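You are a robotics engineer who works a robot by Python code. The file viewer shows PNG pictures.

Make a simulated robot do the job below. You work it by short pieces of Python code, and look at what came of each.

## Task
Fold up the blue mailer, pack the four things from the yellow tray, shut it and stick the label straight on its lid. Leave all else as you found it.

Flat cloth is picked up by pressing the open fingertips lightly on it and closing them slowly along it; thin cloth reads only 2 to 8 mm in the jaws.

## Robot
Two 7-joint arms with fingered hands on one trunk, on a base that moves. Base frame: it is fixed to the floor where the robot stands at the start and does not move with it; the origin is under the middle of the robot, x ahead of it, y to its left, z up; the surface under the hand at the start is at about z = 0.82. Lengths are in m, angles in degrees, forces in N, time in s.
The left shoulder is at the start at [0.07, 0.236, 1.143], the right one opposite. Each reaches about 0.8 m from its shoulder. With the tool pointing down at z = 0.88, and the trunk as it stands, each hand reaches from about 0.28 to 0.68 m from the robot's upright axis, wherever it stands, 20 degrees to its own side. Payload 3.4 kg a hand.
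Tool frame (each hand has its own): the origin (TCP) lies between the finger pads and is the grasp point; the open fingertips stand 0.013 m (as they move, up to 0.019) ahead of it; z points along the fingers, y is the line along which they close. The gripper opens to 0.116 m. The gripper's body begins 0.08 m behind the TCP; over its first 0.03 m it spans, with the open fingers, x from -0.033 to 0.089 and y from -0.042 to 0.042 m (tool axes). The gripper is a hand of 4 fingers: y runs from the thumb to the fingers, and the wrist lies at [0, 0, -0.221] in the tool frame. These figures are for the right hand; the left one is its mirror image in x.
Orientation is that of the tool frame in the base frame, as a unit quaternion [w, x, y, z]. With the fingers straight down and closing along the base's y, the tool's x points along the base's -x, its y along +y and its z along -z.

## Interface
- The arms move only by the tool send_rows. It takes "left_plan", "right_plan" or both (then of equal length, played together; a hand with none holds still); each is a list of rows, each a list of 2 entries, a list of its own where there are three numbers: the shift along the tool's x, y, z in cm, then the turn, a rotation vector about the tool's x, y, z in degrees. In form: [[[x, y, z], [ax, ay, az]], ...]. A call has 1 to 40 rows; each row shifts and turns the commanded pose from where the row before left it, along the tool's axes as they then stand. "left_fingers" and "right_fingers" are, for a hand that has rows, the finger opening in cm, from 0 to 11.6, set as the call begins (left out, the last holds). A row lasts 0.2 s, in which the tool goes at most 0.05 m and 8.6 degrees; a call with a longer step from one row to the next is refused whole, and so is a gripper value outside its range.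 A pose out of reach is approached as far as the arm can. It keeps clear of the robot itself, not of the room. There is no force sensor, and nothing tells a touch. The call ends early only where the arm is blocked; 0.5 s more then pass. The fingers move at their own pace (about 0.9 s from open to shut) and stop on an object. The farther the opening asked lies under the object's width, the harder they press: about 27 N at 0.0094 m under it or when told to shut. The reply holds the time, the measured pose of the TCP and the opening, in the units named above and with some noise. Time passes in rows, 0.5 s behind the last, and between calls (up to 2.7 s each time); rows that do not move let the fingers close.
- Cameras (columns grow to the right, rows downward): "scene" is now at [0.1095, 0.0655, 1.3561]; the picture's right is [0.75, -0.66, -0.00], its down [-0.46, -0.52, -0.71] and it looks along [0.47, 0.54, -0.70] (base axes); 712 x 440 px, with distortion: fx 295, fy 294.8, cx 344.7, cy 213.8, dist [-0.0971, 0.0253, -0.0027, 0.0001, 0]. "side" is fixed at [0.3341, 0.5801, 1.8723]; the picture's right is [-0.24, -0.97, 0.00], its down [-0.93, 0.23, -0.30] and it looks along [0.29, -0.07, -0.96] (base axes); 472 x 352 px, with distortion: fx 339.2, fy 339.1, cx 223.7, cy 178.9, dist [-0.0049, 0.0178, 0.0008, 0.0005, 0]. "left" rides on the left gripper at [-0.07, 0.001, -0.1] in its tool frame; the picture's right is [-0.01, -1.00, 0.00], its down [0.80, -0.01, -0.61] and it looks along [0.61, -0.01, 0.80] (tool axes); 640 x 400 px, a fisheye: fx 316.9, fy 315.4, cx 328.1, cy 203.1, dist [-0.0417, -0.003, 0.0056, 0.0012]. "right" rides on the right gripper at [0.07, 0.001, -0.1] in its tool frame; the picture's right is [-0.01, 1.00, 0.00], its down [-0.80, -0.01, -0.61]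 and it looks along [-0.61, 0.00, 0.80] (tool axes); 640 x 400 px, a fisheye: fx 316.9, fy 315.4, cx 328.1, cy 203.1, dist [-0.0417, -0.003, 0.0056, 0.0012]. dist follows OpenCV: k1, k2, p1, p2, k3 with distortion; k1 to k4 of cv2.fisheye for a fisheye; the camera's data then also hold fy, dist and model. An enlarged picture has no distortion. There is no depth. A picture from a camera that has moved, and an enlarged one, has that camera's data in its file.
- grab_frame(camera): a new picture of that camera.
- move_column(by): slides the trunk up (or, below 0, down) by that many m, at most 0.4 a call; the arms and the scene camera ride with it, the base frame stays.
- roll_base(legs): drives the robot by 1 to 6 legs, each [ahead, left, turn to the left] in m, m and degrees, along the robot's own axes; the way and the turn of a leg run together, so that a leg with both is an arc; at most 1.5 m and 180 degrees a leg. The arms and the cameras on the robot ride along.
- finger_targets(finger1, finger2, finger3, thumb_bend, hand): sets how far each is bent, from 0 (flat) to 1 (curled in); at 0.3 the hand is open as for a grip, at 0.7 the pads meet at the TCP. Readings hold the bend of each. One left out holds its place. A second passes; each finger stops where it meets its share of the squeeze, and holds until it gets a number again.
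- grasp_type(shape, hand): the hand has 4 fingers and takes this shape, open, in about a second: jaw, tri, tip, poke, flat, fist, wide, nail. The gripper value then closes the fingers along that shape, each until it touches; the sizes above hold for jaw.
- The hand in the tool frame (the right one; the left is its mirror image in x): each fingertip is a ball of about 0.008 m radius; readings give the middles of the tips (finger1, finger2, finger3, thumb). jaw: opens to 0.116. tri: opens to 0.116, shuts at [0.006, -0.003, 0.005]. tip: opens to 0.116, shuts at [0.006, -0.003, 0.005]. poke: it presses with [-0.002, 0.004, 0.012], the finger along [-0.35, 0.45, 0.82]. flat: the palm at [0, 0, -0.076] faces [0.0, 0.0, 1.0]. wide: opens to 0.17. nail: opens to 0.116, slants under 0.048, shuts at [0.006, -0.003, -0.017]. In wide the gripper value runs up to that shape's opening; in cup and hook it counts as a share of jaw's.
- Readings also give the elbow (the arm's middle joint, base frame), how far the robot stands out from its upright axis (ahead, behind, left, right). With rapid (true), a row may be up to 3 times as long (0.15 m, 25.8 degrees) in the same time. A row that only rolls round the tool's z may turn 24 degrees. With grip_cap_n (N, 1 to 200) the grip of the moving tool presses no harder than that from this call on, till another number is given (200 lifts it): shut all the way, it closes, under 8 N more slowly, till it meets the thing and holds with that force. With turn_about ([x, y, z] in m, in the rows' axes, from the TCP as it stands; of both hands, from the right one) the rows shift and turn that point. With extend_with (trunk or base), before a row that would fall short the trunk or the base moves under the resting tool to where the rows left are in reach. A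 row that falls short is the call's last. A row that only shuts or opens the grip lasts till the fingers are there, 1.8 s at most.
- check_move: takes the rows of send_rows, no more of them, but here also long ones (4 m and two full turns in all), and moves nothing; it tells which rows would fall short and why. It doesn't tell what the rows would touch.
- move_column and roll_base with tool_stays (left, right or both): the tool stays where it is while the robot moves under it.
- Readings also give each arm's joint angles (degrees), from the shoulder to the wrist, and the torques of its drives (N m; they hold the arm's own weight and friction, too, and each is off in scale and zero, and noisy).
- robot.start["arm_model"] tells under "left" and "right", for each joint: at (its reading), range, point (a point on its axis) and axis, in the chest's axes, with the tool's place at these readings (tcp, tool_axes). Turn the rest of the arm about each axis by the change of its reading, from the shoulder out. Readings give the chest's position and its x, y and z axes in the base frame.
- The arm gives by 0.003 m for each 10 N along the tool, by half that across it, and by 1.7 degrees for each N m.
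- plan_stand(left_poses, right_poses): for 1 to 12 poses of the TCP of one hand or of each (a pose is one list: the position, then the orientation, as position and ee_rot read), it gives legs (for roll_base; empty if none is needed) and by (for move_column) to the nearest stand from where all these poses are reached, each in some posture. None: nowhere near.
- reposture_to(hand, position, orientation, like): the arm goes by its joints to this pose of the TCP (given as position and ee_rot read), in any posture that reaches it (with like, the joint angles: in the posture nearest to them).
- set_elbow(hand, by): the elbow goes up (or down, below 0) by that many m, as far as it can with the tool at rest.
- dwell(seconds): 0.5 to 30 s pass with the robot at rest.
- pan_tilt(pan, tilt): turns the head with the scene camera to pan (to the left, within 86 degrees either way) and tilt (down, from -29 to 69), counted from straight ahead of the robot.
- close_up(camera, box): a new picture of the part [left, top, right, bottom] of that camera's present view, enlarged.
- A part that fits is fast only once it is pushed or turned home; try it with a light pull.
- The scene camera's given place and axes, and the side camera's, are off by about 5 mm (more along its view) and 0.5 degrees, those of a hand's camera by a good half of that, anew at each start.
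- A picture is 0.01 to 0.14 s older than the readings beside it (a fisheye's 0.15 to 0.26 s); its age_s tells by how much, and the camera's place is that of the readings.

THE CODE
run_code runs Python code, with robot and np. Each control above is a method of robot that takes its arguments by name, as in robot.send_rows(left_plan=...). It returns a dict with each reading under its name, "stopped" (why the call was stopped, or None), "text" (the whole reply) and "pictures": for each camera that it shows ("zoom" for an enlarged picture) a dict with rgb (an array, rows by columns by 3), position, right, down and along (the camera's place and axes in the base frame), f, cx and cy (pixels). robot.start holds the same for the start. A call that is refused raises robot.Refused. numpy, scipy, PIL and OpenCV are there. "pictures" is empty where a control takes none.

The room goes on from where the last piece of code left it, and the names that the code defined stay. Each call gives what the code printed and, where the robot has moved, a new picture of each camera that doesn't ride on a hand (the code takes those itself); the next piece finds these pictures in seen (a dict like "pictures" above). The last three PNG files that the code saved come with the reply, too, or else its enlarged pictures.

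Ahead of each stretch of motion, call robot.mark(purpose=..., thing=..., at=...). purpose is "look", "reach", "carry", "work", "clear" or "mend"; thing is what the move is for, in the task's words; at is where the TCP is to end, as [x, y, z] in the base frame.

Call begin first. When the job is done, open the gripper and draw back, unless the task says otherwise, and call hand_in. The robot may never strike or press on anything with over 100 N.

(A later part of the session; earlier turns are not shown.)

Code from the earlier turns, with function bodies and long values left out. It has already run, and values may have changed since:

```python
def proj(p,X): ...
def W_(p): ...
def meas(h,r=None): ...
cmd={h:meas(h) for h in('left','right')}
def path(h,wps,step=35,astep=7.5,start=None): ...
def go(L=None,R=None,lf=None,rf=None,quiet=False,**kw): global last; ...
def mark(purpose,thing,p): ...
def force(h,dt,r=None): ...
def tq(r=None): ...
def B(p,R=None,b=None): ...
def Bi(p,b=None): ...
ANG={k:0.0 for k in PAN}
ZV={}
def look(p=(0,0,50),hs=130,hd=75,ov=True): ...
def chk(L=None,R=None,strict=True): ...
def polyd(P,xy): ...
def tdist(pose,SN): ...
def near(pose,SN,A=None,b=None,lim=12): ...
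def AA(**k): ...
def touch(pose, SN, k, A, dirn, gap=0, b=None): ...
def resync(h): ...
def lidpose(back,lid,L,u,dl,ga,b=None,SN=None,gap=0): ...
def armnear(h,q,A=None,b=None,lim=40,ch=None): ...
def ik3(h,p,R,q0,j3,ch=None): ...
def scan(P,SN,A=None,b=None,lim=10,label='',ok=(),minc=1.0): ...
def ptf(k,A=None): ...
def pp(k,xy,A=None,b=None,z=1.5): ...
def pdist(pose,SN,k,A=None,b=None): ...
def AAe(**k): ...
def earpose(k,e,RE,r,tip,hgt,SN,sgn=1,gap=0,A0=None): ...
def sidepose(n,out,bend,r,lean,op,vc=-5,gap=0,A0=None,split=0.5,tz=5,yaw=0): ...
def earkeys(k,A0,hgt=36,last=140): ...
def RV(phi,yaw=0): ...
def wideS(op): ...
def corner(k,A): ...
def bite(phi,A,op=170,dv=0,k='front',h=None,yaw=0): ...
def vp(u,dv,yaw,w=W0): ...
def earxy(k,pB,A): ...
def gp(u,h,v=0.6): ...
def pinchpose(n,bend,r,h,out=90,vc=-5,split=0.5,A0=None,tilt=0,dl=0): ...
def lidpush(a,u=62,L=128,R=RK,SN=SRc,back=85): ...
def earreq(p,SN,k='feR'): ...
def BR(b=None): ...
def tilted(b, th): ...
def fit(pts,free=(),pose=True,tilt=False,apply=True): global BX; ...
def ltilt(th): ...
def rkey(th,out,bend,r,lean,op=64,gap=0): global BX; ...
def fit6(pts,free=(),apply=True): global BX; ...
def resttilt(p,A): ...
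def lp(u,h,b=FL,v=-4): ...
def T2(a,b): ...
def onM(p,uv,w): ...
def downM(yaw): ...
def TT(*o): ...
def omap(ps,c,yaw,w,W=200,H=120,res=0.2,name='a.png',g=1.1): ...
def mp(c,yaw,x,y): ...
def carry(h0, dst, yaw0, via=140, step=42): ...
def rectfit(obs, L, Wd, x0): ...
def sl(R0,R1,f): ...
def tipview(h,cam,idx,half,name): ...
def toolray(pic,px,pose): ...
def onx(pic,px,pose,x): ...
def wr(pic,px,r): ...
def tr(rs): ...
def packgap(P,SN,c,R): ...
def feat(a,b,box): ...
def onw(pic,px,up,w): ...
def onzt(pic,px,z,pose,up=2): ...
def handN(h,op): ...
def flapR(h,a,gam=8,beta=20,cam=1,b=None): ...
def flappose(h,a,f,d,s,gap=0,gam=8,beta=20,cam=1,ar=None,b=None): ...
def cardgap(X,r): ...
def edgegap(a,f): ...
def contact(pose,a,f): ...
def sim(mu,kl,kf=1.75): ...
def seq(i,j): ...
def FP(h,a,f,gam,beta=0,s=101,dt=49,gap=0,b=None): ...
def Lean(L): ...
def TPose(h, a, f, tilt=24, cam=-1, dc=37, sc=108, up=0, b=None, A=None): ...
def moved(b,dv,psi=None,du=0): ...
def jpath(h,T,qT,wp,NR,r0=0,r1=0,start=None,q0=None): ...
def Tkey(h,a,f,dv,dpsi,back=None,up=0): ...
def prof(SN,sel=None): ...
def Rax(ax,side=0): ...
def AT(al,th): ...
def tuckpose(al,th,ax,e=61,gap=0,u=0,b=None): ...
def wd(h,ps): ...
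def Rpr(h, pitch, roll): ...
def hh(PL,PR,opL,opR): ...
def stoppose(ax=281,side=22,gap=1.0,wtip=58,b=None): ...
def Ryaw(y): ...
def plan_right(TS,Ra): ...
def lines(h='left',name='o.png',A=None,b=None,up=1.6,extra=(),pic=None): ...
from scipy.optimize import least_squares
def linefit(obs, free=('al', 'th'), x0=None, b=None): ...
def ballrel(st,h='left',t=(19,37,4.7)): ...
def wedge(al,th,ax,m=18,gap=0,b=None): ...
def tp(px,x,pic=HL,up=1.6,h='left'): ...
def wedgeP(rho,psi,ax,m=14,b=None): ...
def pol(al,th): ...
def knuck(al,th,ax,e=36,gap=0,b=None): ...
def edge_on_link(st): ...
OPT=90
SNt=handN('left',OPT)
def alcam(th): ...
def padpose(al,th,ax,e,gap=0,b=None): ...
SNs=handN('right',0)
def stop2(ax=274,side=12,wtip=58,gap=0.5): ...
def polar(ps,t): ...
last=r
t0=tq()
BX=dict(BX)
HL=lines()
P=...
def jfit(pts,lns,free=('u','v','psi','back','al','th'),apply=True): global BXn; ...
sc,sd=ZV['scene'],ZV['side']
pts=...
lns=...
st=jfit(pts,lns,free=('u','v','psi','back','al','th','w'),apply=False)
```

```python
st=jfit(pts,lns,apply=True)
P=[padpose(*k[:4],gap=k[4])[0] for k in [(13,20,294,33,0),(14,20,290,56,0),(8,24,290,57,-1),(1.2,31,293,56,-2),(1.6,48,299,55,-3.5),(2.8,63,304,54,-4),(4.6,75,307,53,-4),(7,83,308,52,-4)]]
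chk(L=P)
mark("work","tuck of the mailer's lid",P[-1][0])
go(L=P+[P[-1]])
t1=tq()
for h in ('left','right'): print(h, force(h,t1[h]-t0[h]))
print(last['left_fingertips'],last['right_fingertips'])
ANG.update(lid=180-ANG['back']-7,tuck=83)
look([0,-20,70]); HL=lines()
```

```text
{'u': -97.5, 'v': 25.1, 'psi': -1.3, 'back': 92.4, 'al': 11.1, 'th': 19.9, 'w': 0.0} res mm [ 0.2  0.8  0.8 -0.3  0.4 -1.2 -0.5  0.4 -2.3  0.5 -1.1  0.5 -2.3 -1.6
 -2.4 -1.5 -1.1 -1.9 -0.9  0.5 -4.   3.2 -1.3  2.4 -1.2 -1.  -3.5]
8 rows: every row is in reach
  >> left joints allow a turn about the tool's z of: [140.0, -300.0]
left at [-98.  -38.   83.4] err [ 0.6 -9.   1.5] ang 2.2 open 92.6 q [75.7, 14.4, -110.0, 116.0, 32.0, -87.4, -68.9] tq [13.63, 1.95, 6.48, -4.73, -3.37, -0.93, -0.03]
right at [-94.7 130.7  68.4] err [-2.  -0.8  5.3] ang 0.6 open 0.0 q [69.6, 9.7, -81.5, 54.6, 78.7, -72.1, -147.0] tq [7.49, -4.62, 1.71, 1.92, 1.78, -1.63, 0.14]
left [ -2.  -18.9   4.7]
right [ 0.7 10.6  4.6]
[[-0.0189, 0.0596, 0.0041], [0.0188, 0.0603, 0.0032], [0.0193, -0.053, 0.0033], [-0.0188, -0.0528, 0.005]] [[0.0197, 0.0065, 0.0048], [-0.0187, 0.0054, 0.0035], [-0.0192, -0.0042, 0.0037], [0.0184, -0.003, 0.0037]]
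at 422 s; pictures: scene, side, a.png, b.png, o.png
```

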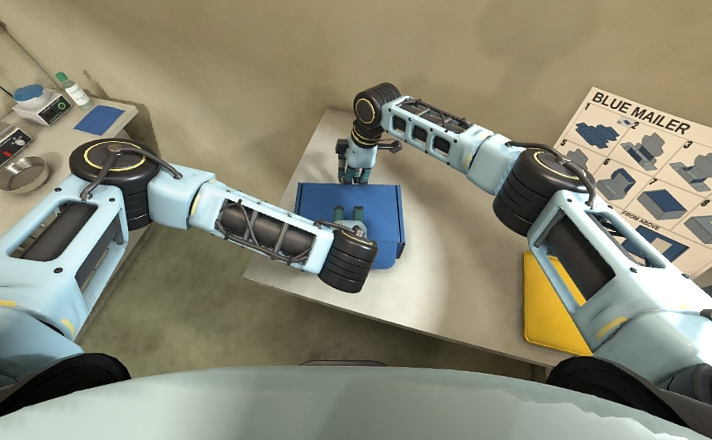

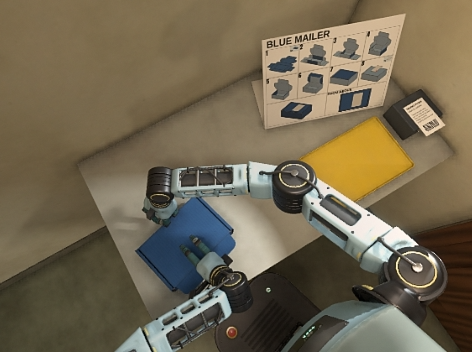

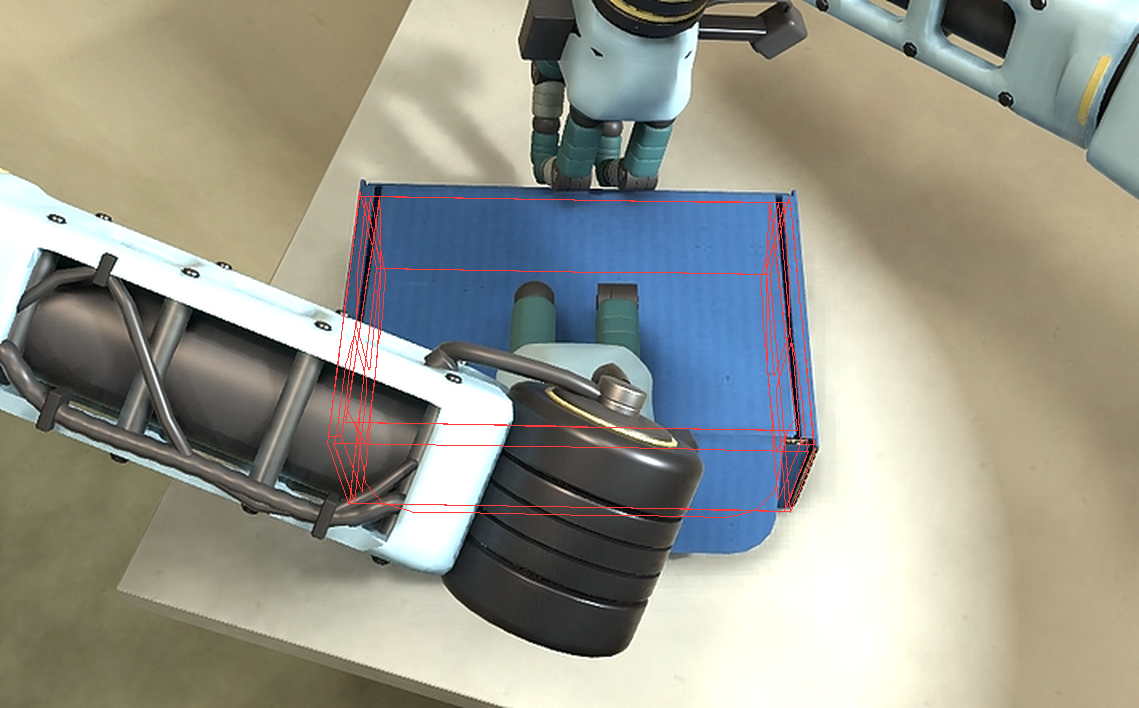

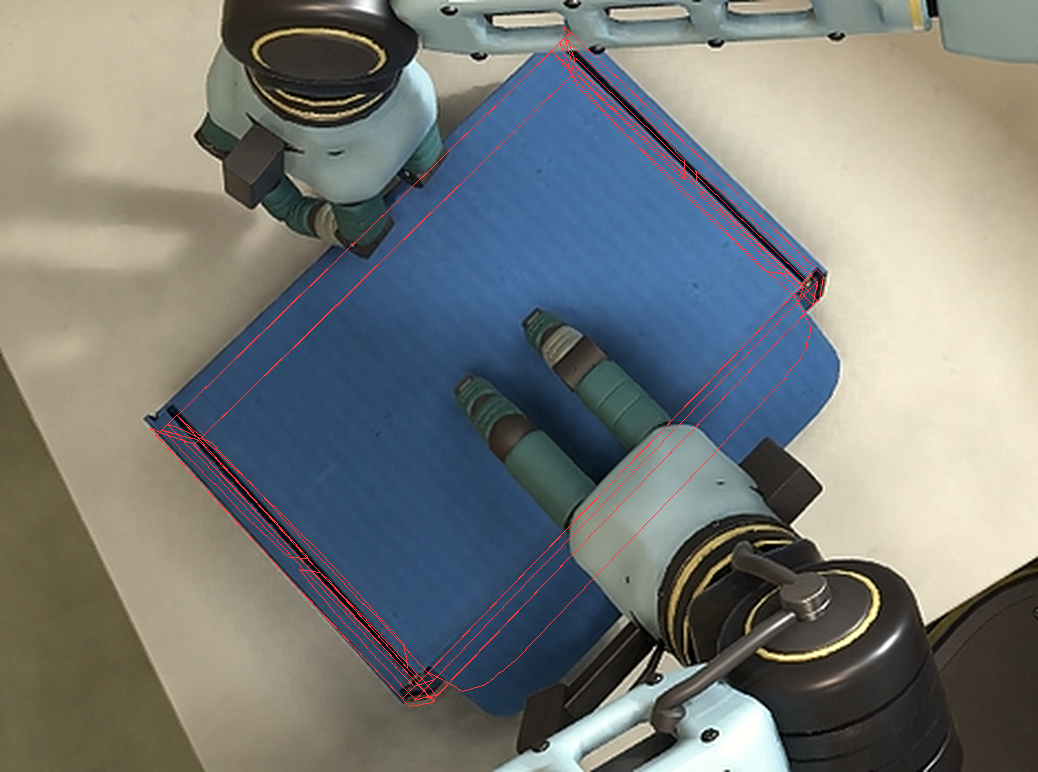

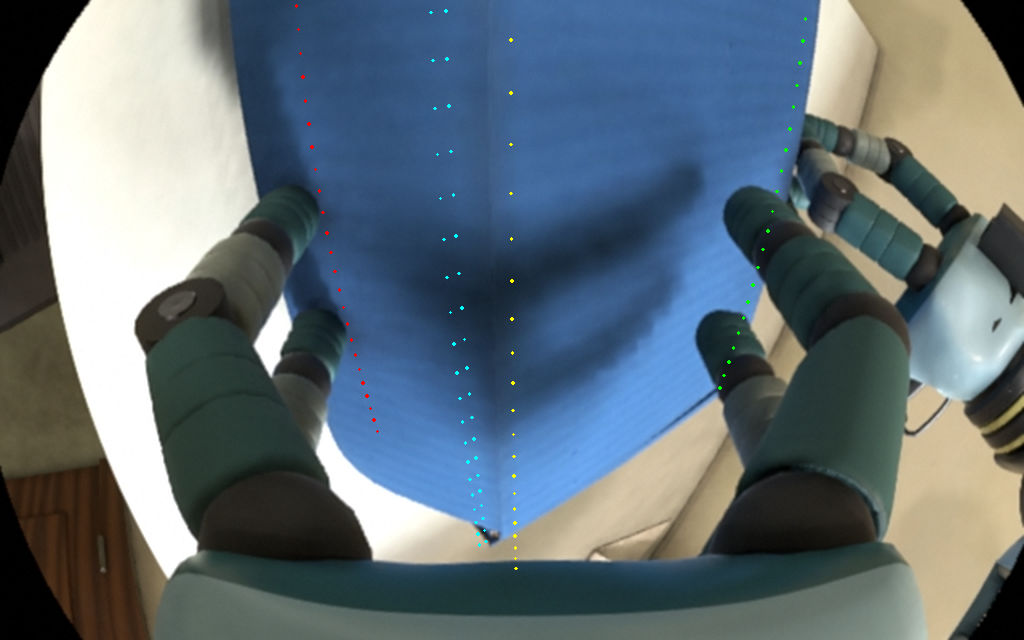

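```python
P=[padpose(*k[:4],gap=k[4])[0] for k in [(2.5,64,305,56,-1),(1.5,48,299,57,0),(1.2,32,292,57,0),(4,22,285,57,0),(12,21,278,57,0),(20,21,271,57,0),(28,21,265,57,0),(35,21,260,57,1)]]
print([np.round(Bi(x[0]))[1:].tolist() for x in [cmd['left']]+P]); print(hh(P,[cmd['right']]*9,OPT,0))
chk(L=P)
mark("mend","tuck of the mailer's lid",P[-1][0])
go(L=P+[P[-1]])
t1=tq()
for h in ('left','right'): print(h, force(h,t1[h]-t0[h]))
ANG.update(lid=180-ANG['back']-31,tuck=23)
look([0,-20,90]); HL=lines()
```

```text
[[-54.0, 82.0], [-70.0, 72.0], [-78.0, 76.0], [-83.0, 84.0], [-83.0, 99.0], [-79.0, 122.0], [-71.0, 144.0], [-60.0, 165.0], [-48.0, 184.0]]
[67, 74, 77, 77, 75, 62, 50, 36]
8 rows: every row is in reach
  >> left joints allow a turn about the tool's z of: [60.0, -200.0]
left at [-99.1 -21.9 184.4] err [-0.6  1.1  0.8] ang 0.1 open 90.8 q [82.5, 13.7, -84.8, 88.6, 92.0, -96.0, -105.8] tq [13.16, -0.7, 6.67, 1.06, 0.07, 0.09, -0.09]
right at [-93.3 128.3  66.9] err [-0.6 -3.3  3.8] ang 0.4 open 0.0 q [69.6, 10.4, -81.7, 56.4, 78.5, -72.2, -145.7] tq [11.95, -1.58, 3.94, 0.94, 0.3, 0.08, 0.05]
left [-0.6  0.5 -0.2]
right [0.2 0.4 2. ]
at 424 s; pictures: scene, side, a.png, b.png, o.png
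```

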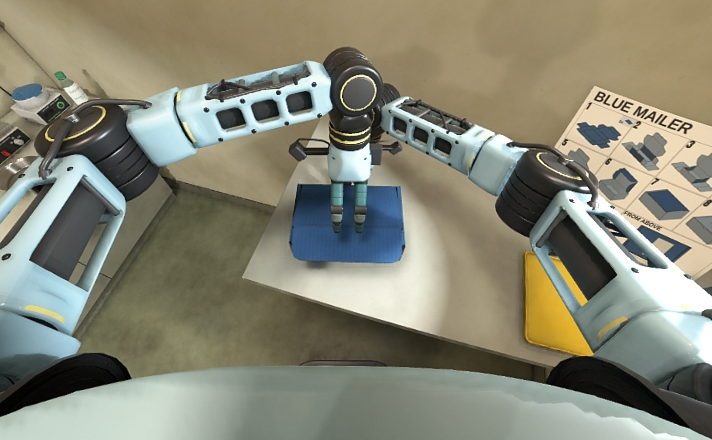

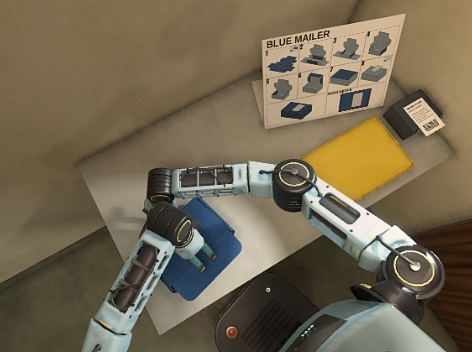

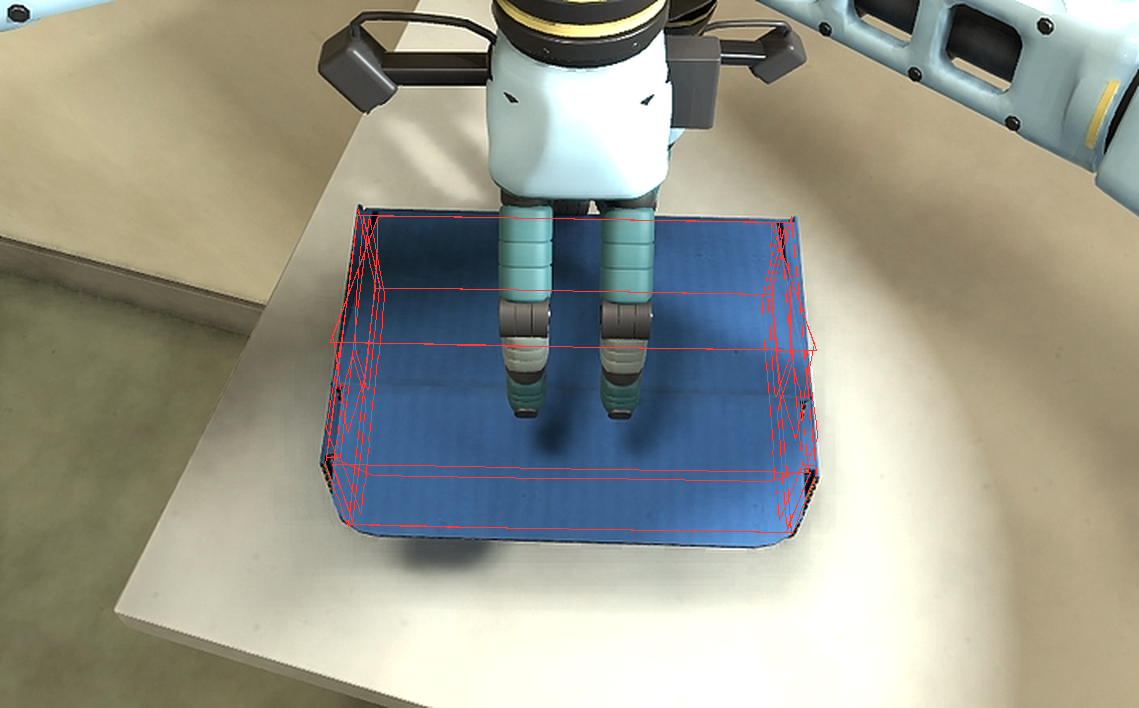

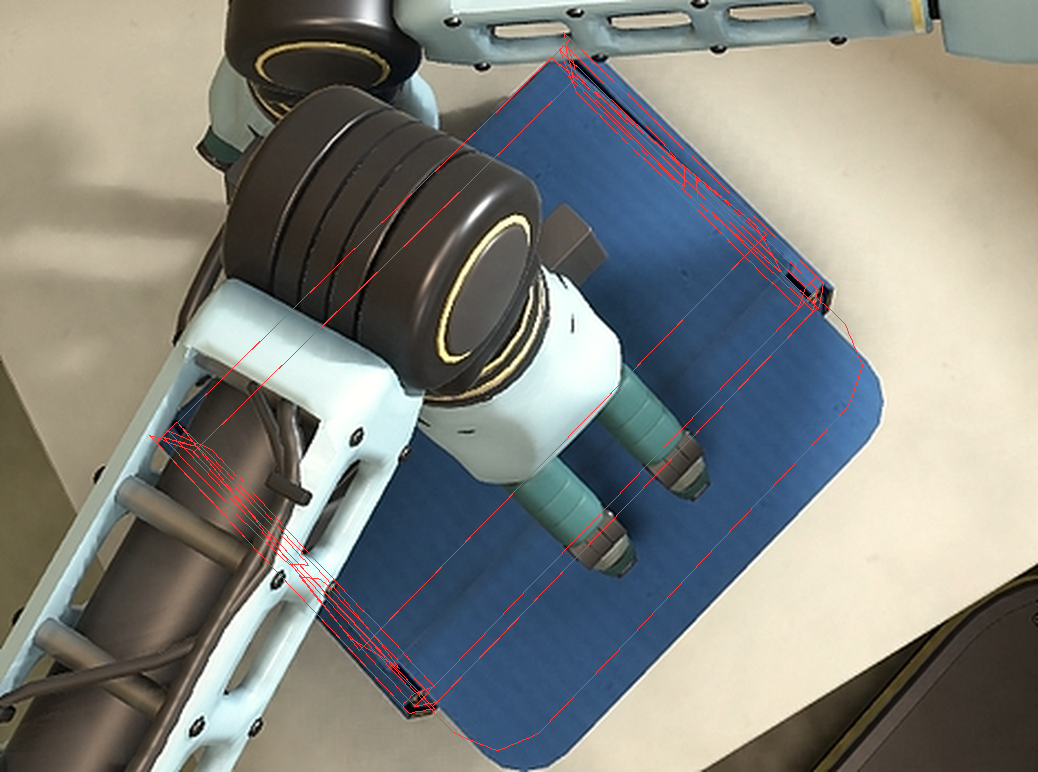

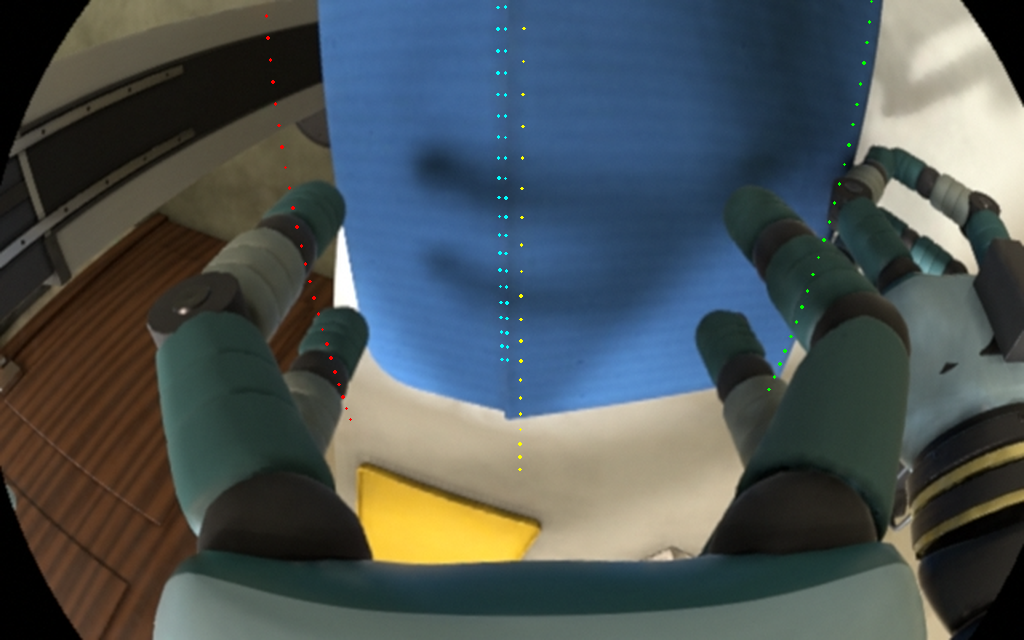

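```python
sc,sd=ZV['scene'],ZV['side']
ANG.update(lid=68,tuck=25)
pts=[(sc,1.6,'outR',(193,77),0,(795,217)),(sc,1.6,'outL',(-193,77),0,(359,206)),(sc,1.6,'outL',(-193,-77),0,(321,461)),(sc,1.6,'outR',(193,-77),0,(819,476)),(sc,1.6,'lid',(106.7,300),0,(809,401)),(sc,1.6,'lid',(-106.7,300),0,(335,387)),(sc,1.6,'lid',(106.7,151.2),0,(777,220)),(sc,1.6,'lid',(-106.7,151.2),0,(378,210)),
(sd,2.2,'outL',(-193,-77),0,(407,717)),(sd,2.2,'outR',(193,-77),0,(833,288)),(sd,2.2,'lid',(106.7,300),0,(791,270)),(sd,2.2,'lid',(-106.7,300),0,(391,667)),
(HL,1.6,'lid',(106.7,300),0,(508,419))]
lns=[(sc,1.6,'tuck',368.7,0,(567,542)),(sd,2.2,'tuck',368.7,0,(720,598)),(HL,1.6,'tuck',368.7,0,(326,110)),(HL,1.6,'lid',300,0,(513,130)),(HL,1.6,'back',151.2,0,(872,80))]
st=jfit(pts,lns)
print(near(meas('right'),SNs,lim=30))
print(last['right_fingertips'])
```

```text
{'u': -96.9, 'v': 24.6, 'psi': -2.0, 'back': 90.0, 'al': 19.1, 'th': 23.8, 'w': 0.0} res mm [ 1.2  1.5 -0.1  1.3  0.6  0.9  0.   0.6 -0.4  0.6  0.6  1.  -1.6 -1.2
  2.1 -1.2 -1.3 -0.8 -1.7 -1.2 -1.8 -1.6 -1.9  0.2 -1.4 -0.1 -0.7  1.7
 -0.5 -2.3 -1.8]
{'back': (-4.9, 'f2.12'), 'lid': (-4.9, 'f1.9')}
[[0.0197, 0.0065, 0.0048], [-0.0187, 0.0054, 0.0035], [-0.0192, -0.0042, 0.0037], [0.0184, -0.003, 0.0037]]
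at 424 s; pictures: none, as the robot has not moved
```

```python
ANG['back']=90.6; ANG['lid']=180-90.6-19.1
KK=[(27,24,262,58,1),(20,24,266,58,0),(19,34,271,57.5,-2),(19,45,277,57,-3.5),(19,56,283,56,-5),(19.5,67,289,55,-6),(20,77,294,54,-7),(21,86,298,53,-8)]
P=[padpose(*k[:4],gap=k[4])[0] for k in KK]
for k,x in zip(KK,P): print(np.round(Bi(x[0]))[1:],near(x,SNt,AT(k[0],k[1]),lim=20))
print(hh(P,[cmd['right']]*9,OPT,0))
chk(L=P)
```

```text
[-62. 157.] {'lid': (12.4, 'f3.16'), 'tuck': (1.0, 'f1.nail')}
[-70. 135.] {'lid': (5.8, 'f3.16'), 'tuck': (-0.0, 'f1.nail')}
[-70. 124.] {'lid': (0.9, 'f3.16'), 'tuck': (-1.9, 'f1.16')}
[-67. 117.] {'lid': (0.8, 'f3.16'), 'tuck': (-3.5, 'f1.16')}
[-63. 112.] {'lid': (2.6, 'f3.16'), 'tuck': (-5.0, 'f1.16')}
[-56. 110.] {'lid': (7.0, 'f3.16'), 'tuck': (-6.0, 'f1.16')}
[-50. 110.] {'front': (11.5, 'f1.16'), 'lid': (11.8, 'f3.16'), 'tuck': (-7.0, 'f1.16')}
[-43. 112.] {'front': (3.3, 'f1.16'), 'lid': (17.4, 'f3.16'), 'tuck': (-8.0, 'f1.16')}
[48, 59, 63, 63, 58, 54, 50, 46]
8 rows: every row is in reach
at 424 s; pictures: scene, side
```

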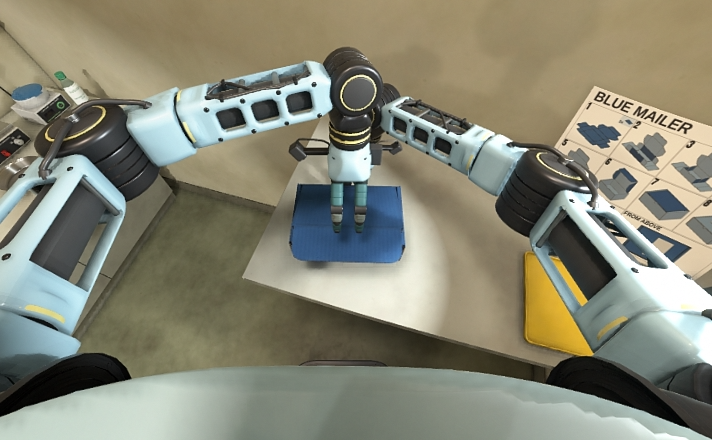

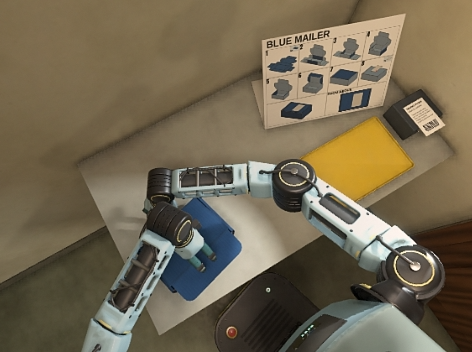

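```python
KK=[(27,24,263,58,1),(20,24,268,58,0),(19,34,274,57.5,-2),(19,45,280,57,-3.5),(19,57,286,56,-5),(19.5,69,291,55,-6),(20,80,295,54,-7)]
P=[padpose(*k[:4],gap=k[4])[0] for k in KK]
mark("work","tuck of the mailer's lid",P[-1][0])
go(L=P+[P[-1]])
t1=tq()
for h in ('left','right'): print(h, force(h,t1[h]-t0[h]))
print(last['left_fingertips'])
ANG.update(lid=180-ANG['back']-20,tuck=80)
look([0,-20,90]); HL=lines()
```

```text
>> left joints allow a turn about the tool's z of: [110.0, -300.0]
left at [-99.6 -24.  108. ] err [-1.  -0.6 -0.8] ang 0.1 open 91.5 q [79.2, 17.4, -101.8, 113.4, 49.3, -84.4, -80.1] tq [11.51, -1.05, 6.61, 0.05, -1.12, -0.19, -0.12]
right at [-93.3 128.4  66.8] err [-0.6 -3.2  3.7] ang 0.3 open 0.0 q [69.6, 10.3, -81.7, 56.3, 78.5, -72.0, -145.8] tq [12.43, -2.93, 3.7, 1.19, 0.58, -0.26, 0.01]
left [-0.6 -4.4  1.3]
right [0.  2.5 0.6]
[[-0.0186, 0.0534, 0.0054], [0.019, 0.0554, 0.0053], [0.0193, -0.053, 0.0033], [-0.0188, -0.0528, 0.005]]
at 427 s; pictures: scene, side, a.png, b.png, o.png
```

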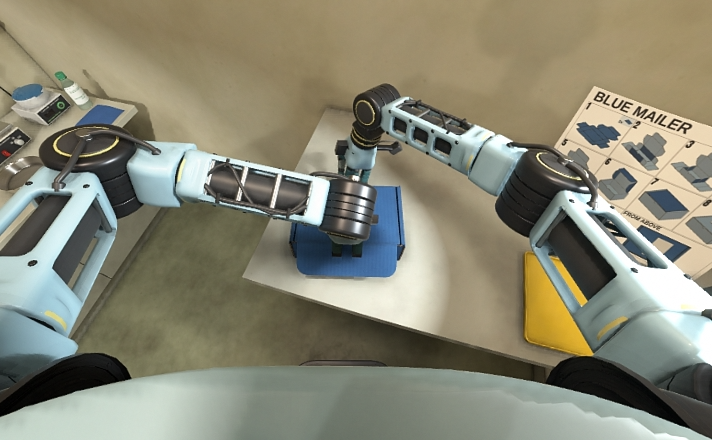

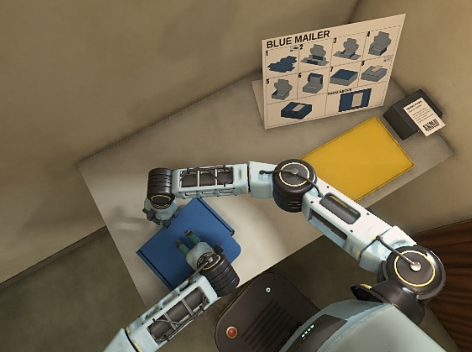

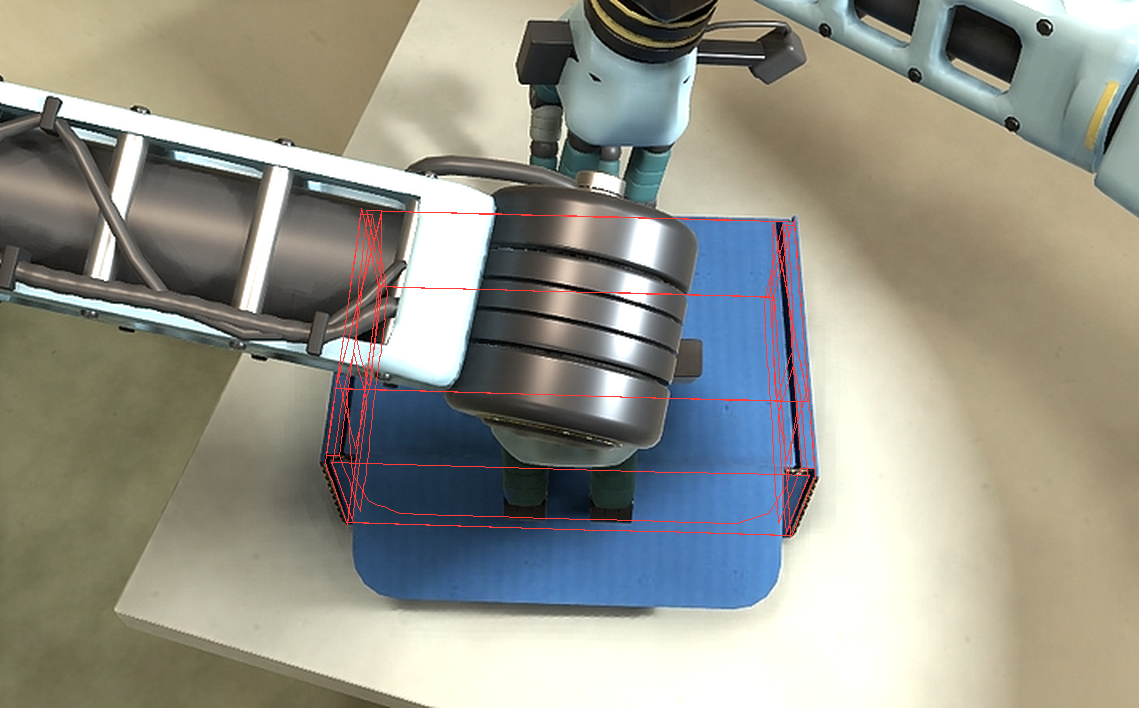

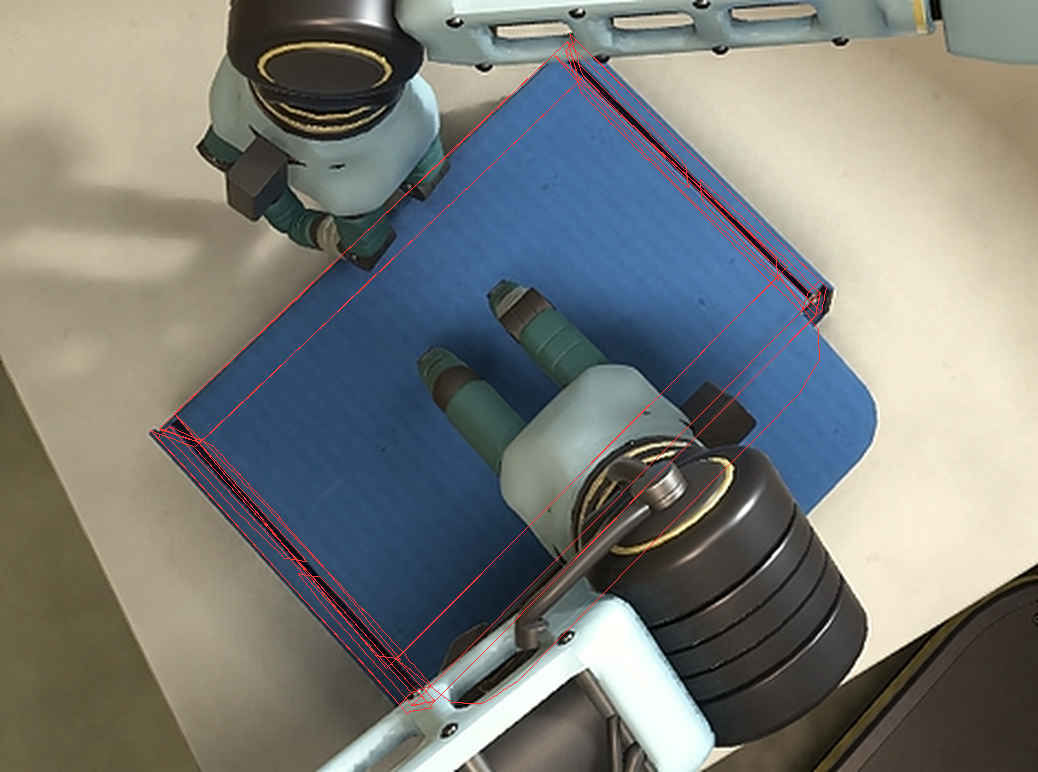

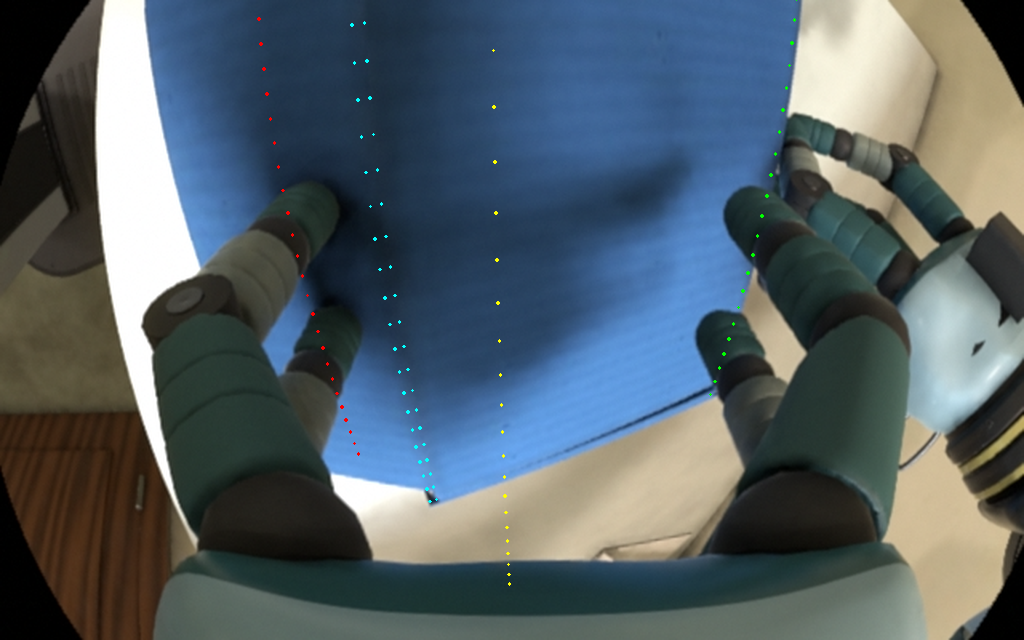

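```python
SNw=handN('left',0); S,N=SNw
iK,iT=list(N).index('f3.6'),list(N).index('f3.16')
ld=S[iK,:3]-S[iT,:3]; ld/=np.linalg.norm(ld); ln=np.array([0,ld[2],-ld[1]])
if ln[2]<0: ln=-ln
ANG['back']=90.6
HG=Bi(pp('lid',(0,151.2)))
A19=AT(19,24)
print('tip',np.round(Bi(pp('tuck',(0,368.7),A19,None,0)),1),pol(19,24))
for al,th,ax in [(19,24,297),(25,45,297),(29,60,297),(33,80,295),(36,95,288),(37,101,281)]:
    r_,s_=pol(al,th); ps=wedgeP(r_,s_,ax,m=15)
    print(al,th,round(r_,1),round(s_,1),np.round(Bi(ps[0]),1),near(ps,SNw,AT(al,th),lim=20),round(wd('left',ps)))
for al,th,ax in [(37,102,272),(35,106,264),(31,110,262),(27,110,262),(24,109,262),(22,108,262)]:
    ps,A=knuck(al,th,ax,e=37)
    print(al,th,ax,np.round(Bi(ps[0]),1),'tip',np.round(Bi(pp('tuck',(0,368.7),A,None,0)),1)[1:],near(ps,SNw,A,lim=25),round(wd('left',ps)),hh([ps],[cmd['right']],0,0))
r_,s_=pol(19,24)
W0=wedgeP(r_+14,s_,295,m=17)
C1=path('left',[(B([0,-56,132]),B([0,0,0],Rax(290))[1],25),(B([0,-75,158]),B([0,0,0],Rax(285))[1],33)])
C2=path('left',[(B([0,-125,158]),B([0,0,0],Rax(285))[1],26),(B([0,-166,146]),B([0,0,0],Rax(289))[1],24),(W0[0],W0[1],22)],start=C1[-1])
print(np.round(Bi(W0[0])),[near(x,SNt,A19,lim=12) for x in C1],[near(x,handN('left',o),A19,lim=14) for x,o in zip(C2,(90,70,45,20,0,0,0))])
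chk(L=C1+C2)
```

```text
tip [  -0.  -134.   120.6] (np.float64(213.82818744128883), np.float64(11.861382538042273))
19 24 213.8 11.9 [  -0.  -154.6  108.4] {'tuck': (-0.0, 'f3.13')} 302
25 45 204.0 11.5 [  -0.  -145.3  105.3] {'tuck': (-0.0, 'th.13')} 307
29 60 193.6 11.3 [  -0.  -135.2  102.5] {'tuck': (-0.0, 'f3.13')} 314
33 80 175.7 10.4 [  -0.  -118.5   97. ] {'tuck': (-0.0, 'f3.13')} 328
36 95 159.8 10.6 [   0.  -104.1   97.2] {'front': (13.2, 'th.nail'), 'tuck': (-0.0, 'f3.13')} 348
37 101 153.0 10.7 [ -0.  -98.2  99.1] {'front': (10.2, 'f3.nail'), 'tuck': (-2.4, 'f3.6')} 368
37 102 272 [   0.  -105.7  104.4] tip [-74.  104.6] {'front': (20.2, 'th.nail'), 'lid': (21.7, 'f3.4'), 'tuck': (-0.0, 'f3.6')} 385 [113]
35 106 264 [  -0.  -109.9  103. ] tip [-70.5  97.6] {'front': (24.0, 'f3.15'), 'lid': (15.9, 'th.3'), 'tuck': (-0.0, 'f3.6')} 406 [87]
31 110 262 [  -0.  -111.9   92.8] tip [-66.9  86.2] {'front': (17.6, 'th.13'), 'lid': (11.0, 'f3.2'), 'tuck': (-0.0, 'th.6')} 413 [79]
27 110 262 [  -0.  -114.5   82.6] tip [-67.2  76.2] {'front': (11.7, 'f3.11'), 'lid': (8.6, 'f3.2'), 'tuck': (-0.0, 'th.6')} 414 [80]
24 109 262 [  -0.  -116.6   75. ] tip [-68.2  68.9] {'front': (7.4, 'f3.10'), 'lid': (7.5, 'f3.2'), 'tuck': (-0.0, 'th.6')} 414 [82]
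22 108 262 [  -0. -118.   70.] tip [-69.  64.] {'front': (4.6, 'th.9'), 'lid': (6.9, 'f3.2'), 'tuck': (-0.0, 'f3.6')} 415 [83]
[  -0. -169.  110.] [{'tuck': (-8.4, 'f1.13')}, {'tuck': (6.5, 'f1.nail')}] [{}, {}, {}, {}, {}, {'tuck': (13.8, 'f3.12')}]
8 rows: every row is in reach
at 427 s; pictures: scene, side
```

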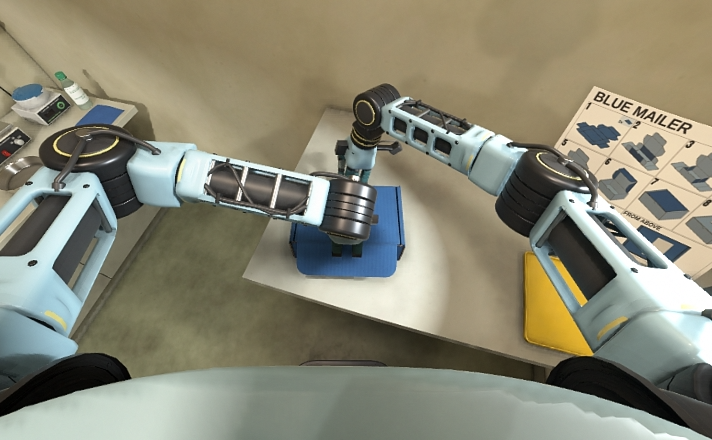

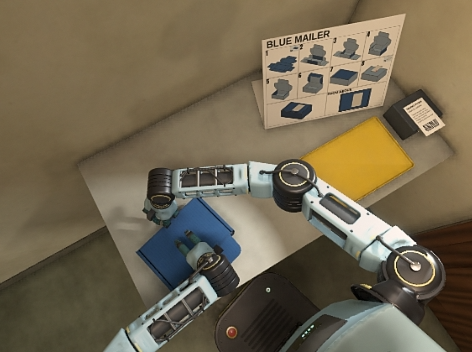

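```python
C1=path('left',[(B([0,-56,134]),B([0,0,0],Rax(290))[1],28),(B([0,-75,165]),B([0,0,0],Rax(286))[1],37)])
mark("mend","tuck of the mailer's lid",B([0,-168,140]))
go(L=C1,quiet=True)
C2=path('left',[(B([0,-125,165]),B([0,0,0],Rax(287))[1],26),(B([0,-168,148]),B([0,0,0],Rax(291))[1],24)])
go(L=C2+[C2[-1]],lf=0)
print(last['left_fingertips'])
ANG.update(lid=180-ANG['back']-19,tuck=24)
look([0,-20,90]); HL=lines()
```

```text
>> left joints allow a turn about the tool's z of: [90.0, -270.0]
  >> left joints allow a turn about the tool's z of: [120.0, -250.0]
left at [-104.2 -142.7  148.1] err [-1.2  0.7  0.1] ang 0.1 open 47.8 q [81.9, 13.4, -100.0, 132.2, 57.5, -96.6, -62.3] tq [8.68, -0.79, 6.33, 1.06, -0.35, -0.07, -0.19]
right at [-93.3 128.4  66.6] err [-0.6 -3.2  3.5] ang 0.3 open 0.0 q [69.6, 10.5, -81.7, 56.5, 78.4, -72.0, -145.6] tq [12.76, -1.14, 3.69, 0.89, 0.35, 0.07, -0.01]
[[-0.0196, 0.0342, 0.0045], [0.0189, 0.0349, 0.0047], [0.0188, -0.0299, 0.0034], [-0.0186, -0.0319, 0.005]]
at 430 s; pictures: scene, side, a.png, b.png, o.png
```

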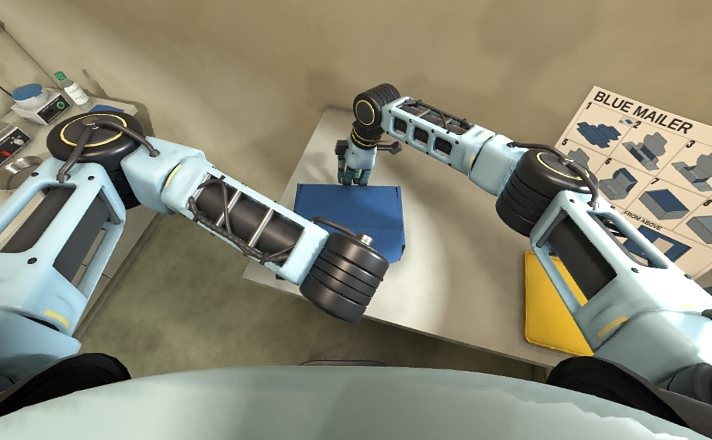

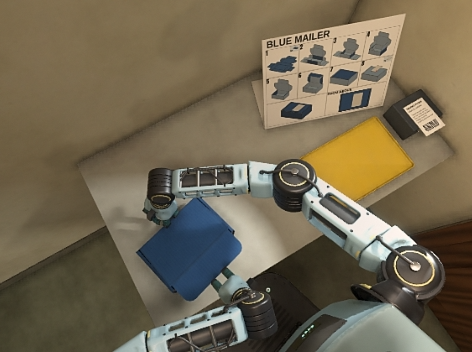

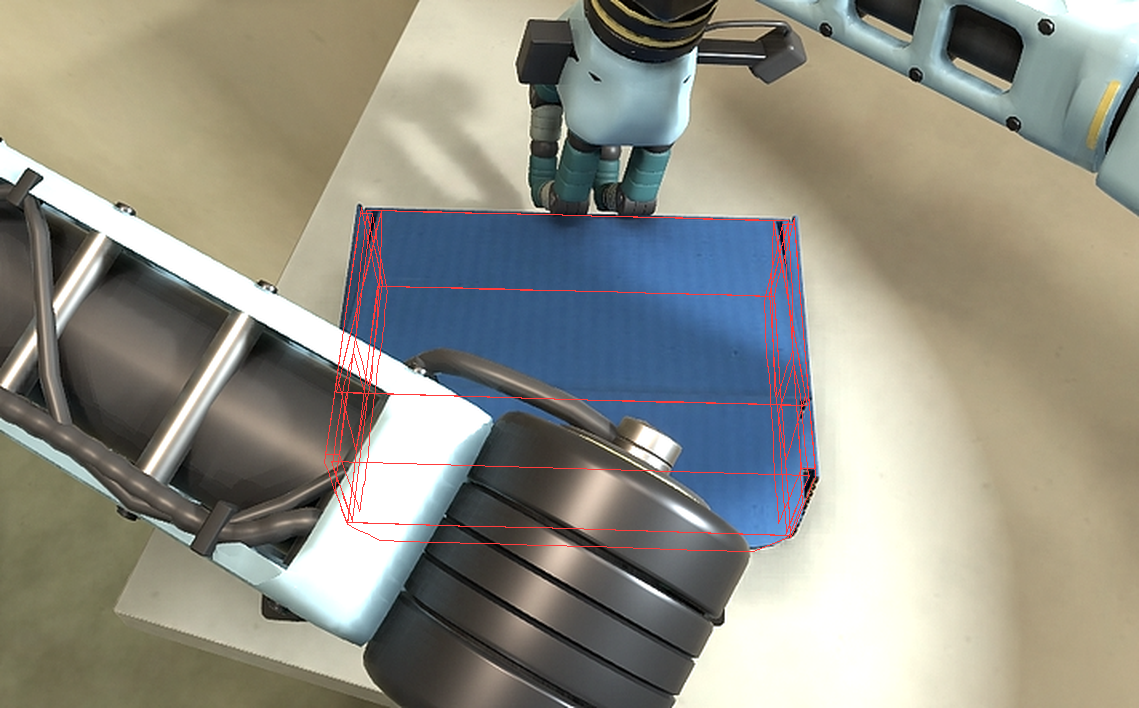

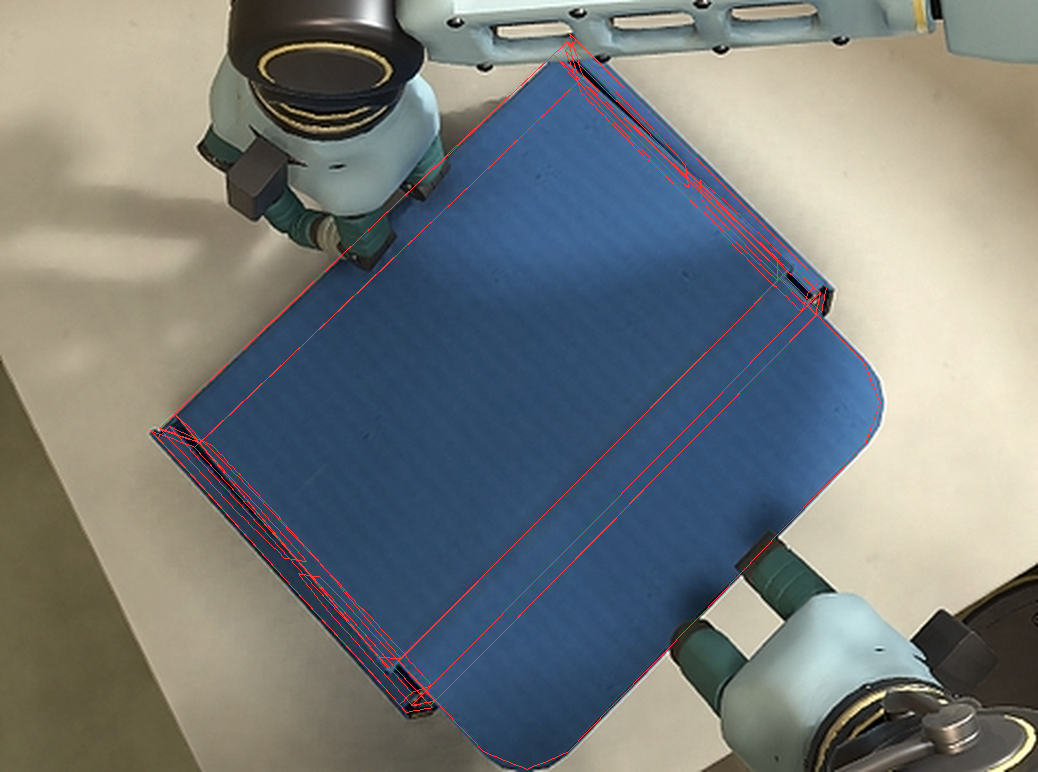

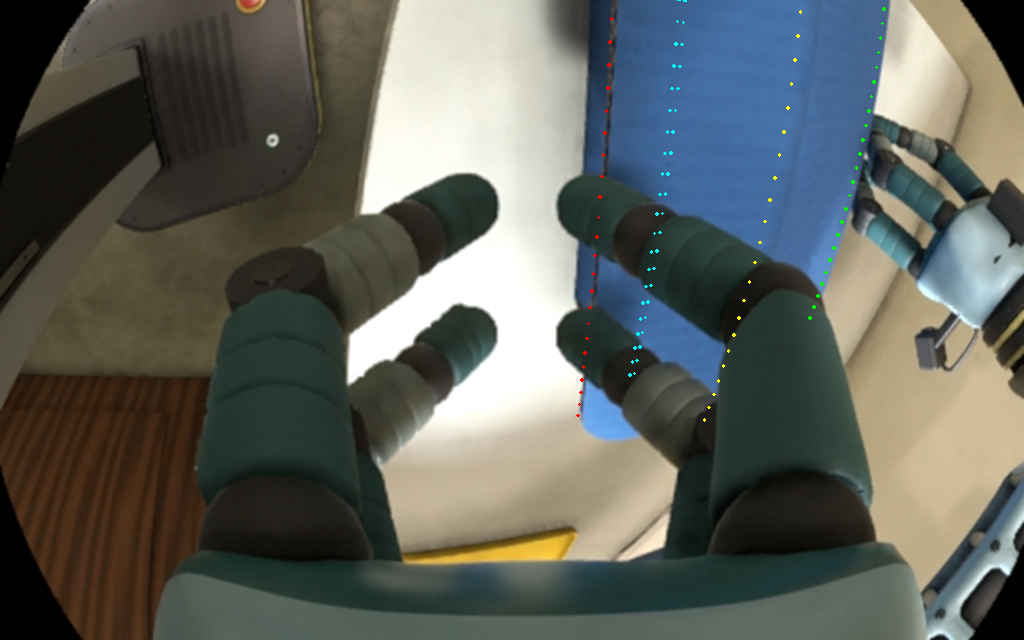

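```python
r_,s_=pol(19.3,24)
P=[(B([0,-170,128]),B([0,0,0],Rax(294))[1]),wedgeP(r_+13,s_,297,m=16),wedgeP(r_+3,s_,297,m=16),wedgeP(r_-6,s_,297,m=16),wedgeP(r_-15,s_,297,m=16)]
chk(L=P)
mark("work","tuck of the mailer's lid",P[-1][0])
go(L=P+[P[-1]])
t1=tq()
for h in ('left','right'): print(h, force(h,t1[h]-t0[h]))
print(last['left_fingertips'])
ANG.update(lid=180-ANG['back']-25.5,tuck=45)
look([0,-20,90]); HL=lines()
```

```text
5 rows: every row is in reach
  >> left joints allow a turn about the tool's z of: [140.0, -310.0]
left at [-102.6 -116.8  105.1] err [-0.7 -1.5 -0.3] ang 0.3 open 0.0 q [80.6, 12.4, -109.3, 127.8, 45.1, -92.4, -61.0] tq [10.96, 0.27, 6.19, -0.15, -1.18, -0.59, -0.1]
right at [-93.2 128.5  66.9] err [-0.5 -3.1  3.8] ang 0.4 open 0.0 q [69.6, 10.3, -81.7, 56.2, 78.5, -72.0, -145.8] tq [12.22, -2.69, 3.32, 0.91, 0.55, -0.35, 0.02]
left [-0.2 -5.1  1.3]
right [-0.3  2.6  1.3]
[[-0.0187, 0.005, 0.0049], [0.0196, 0.0044, 0.0033], [0.0186, -0.0036, 0.0039], [-0.0193, -0.0026, 0.0039]]
at 432 s; pictures: scene, side, a.png, b.png, o.png
```

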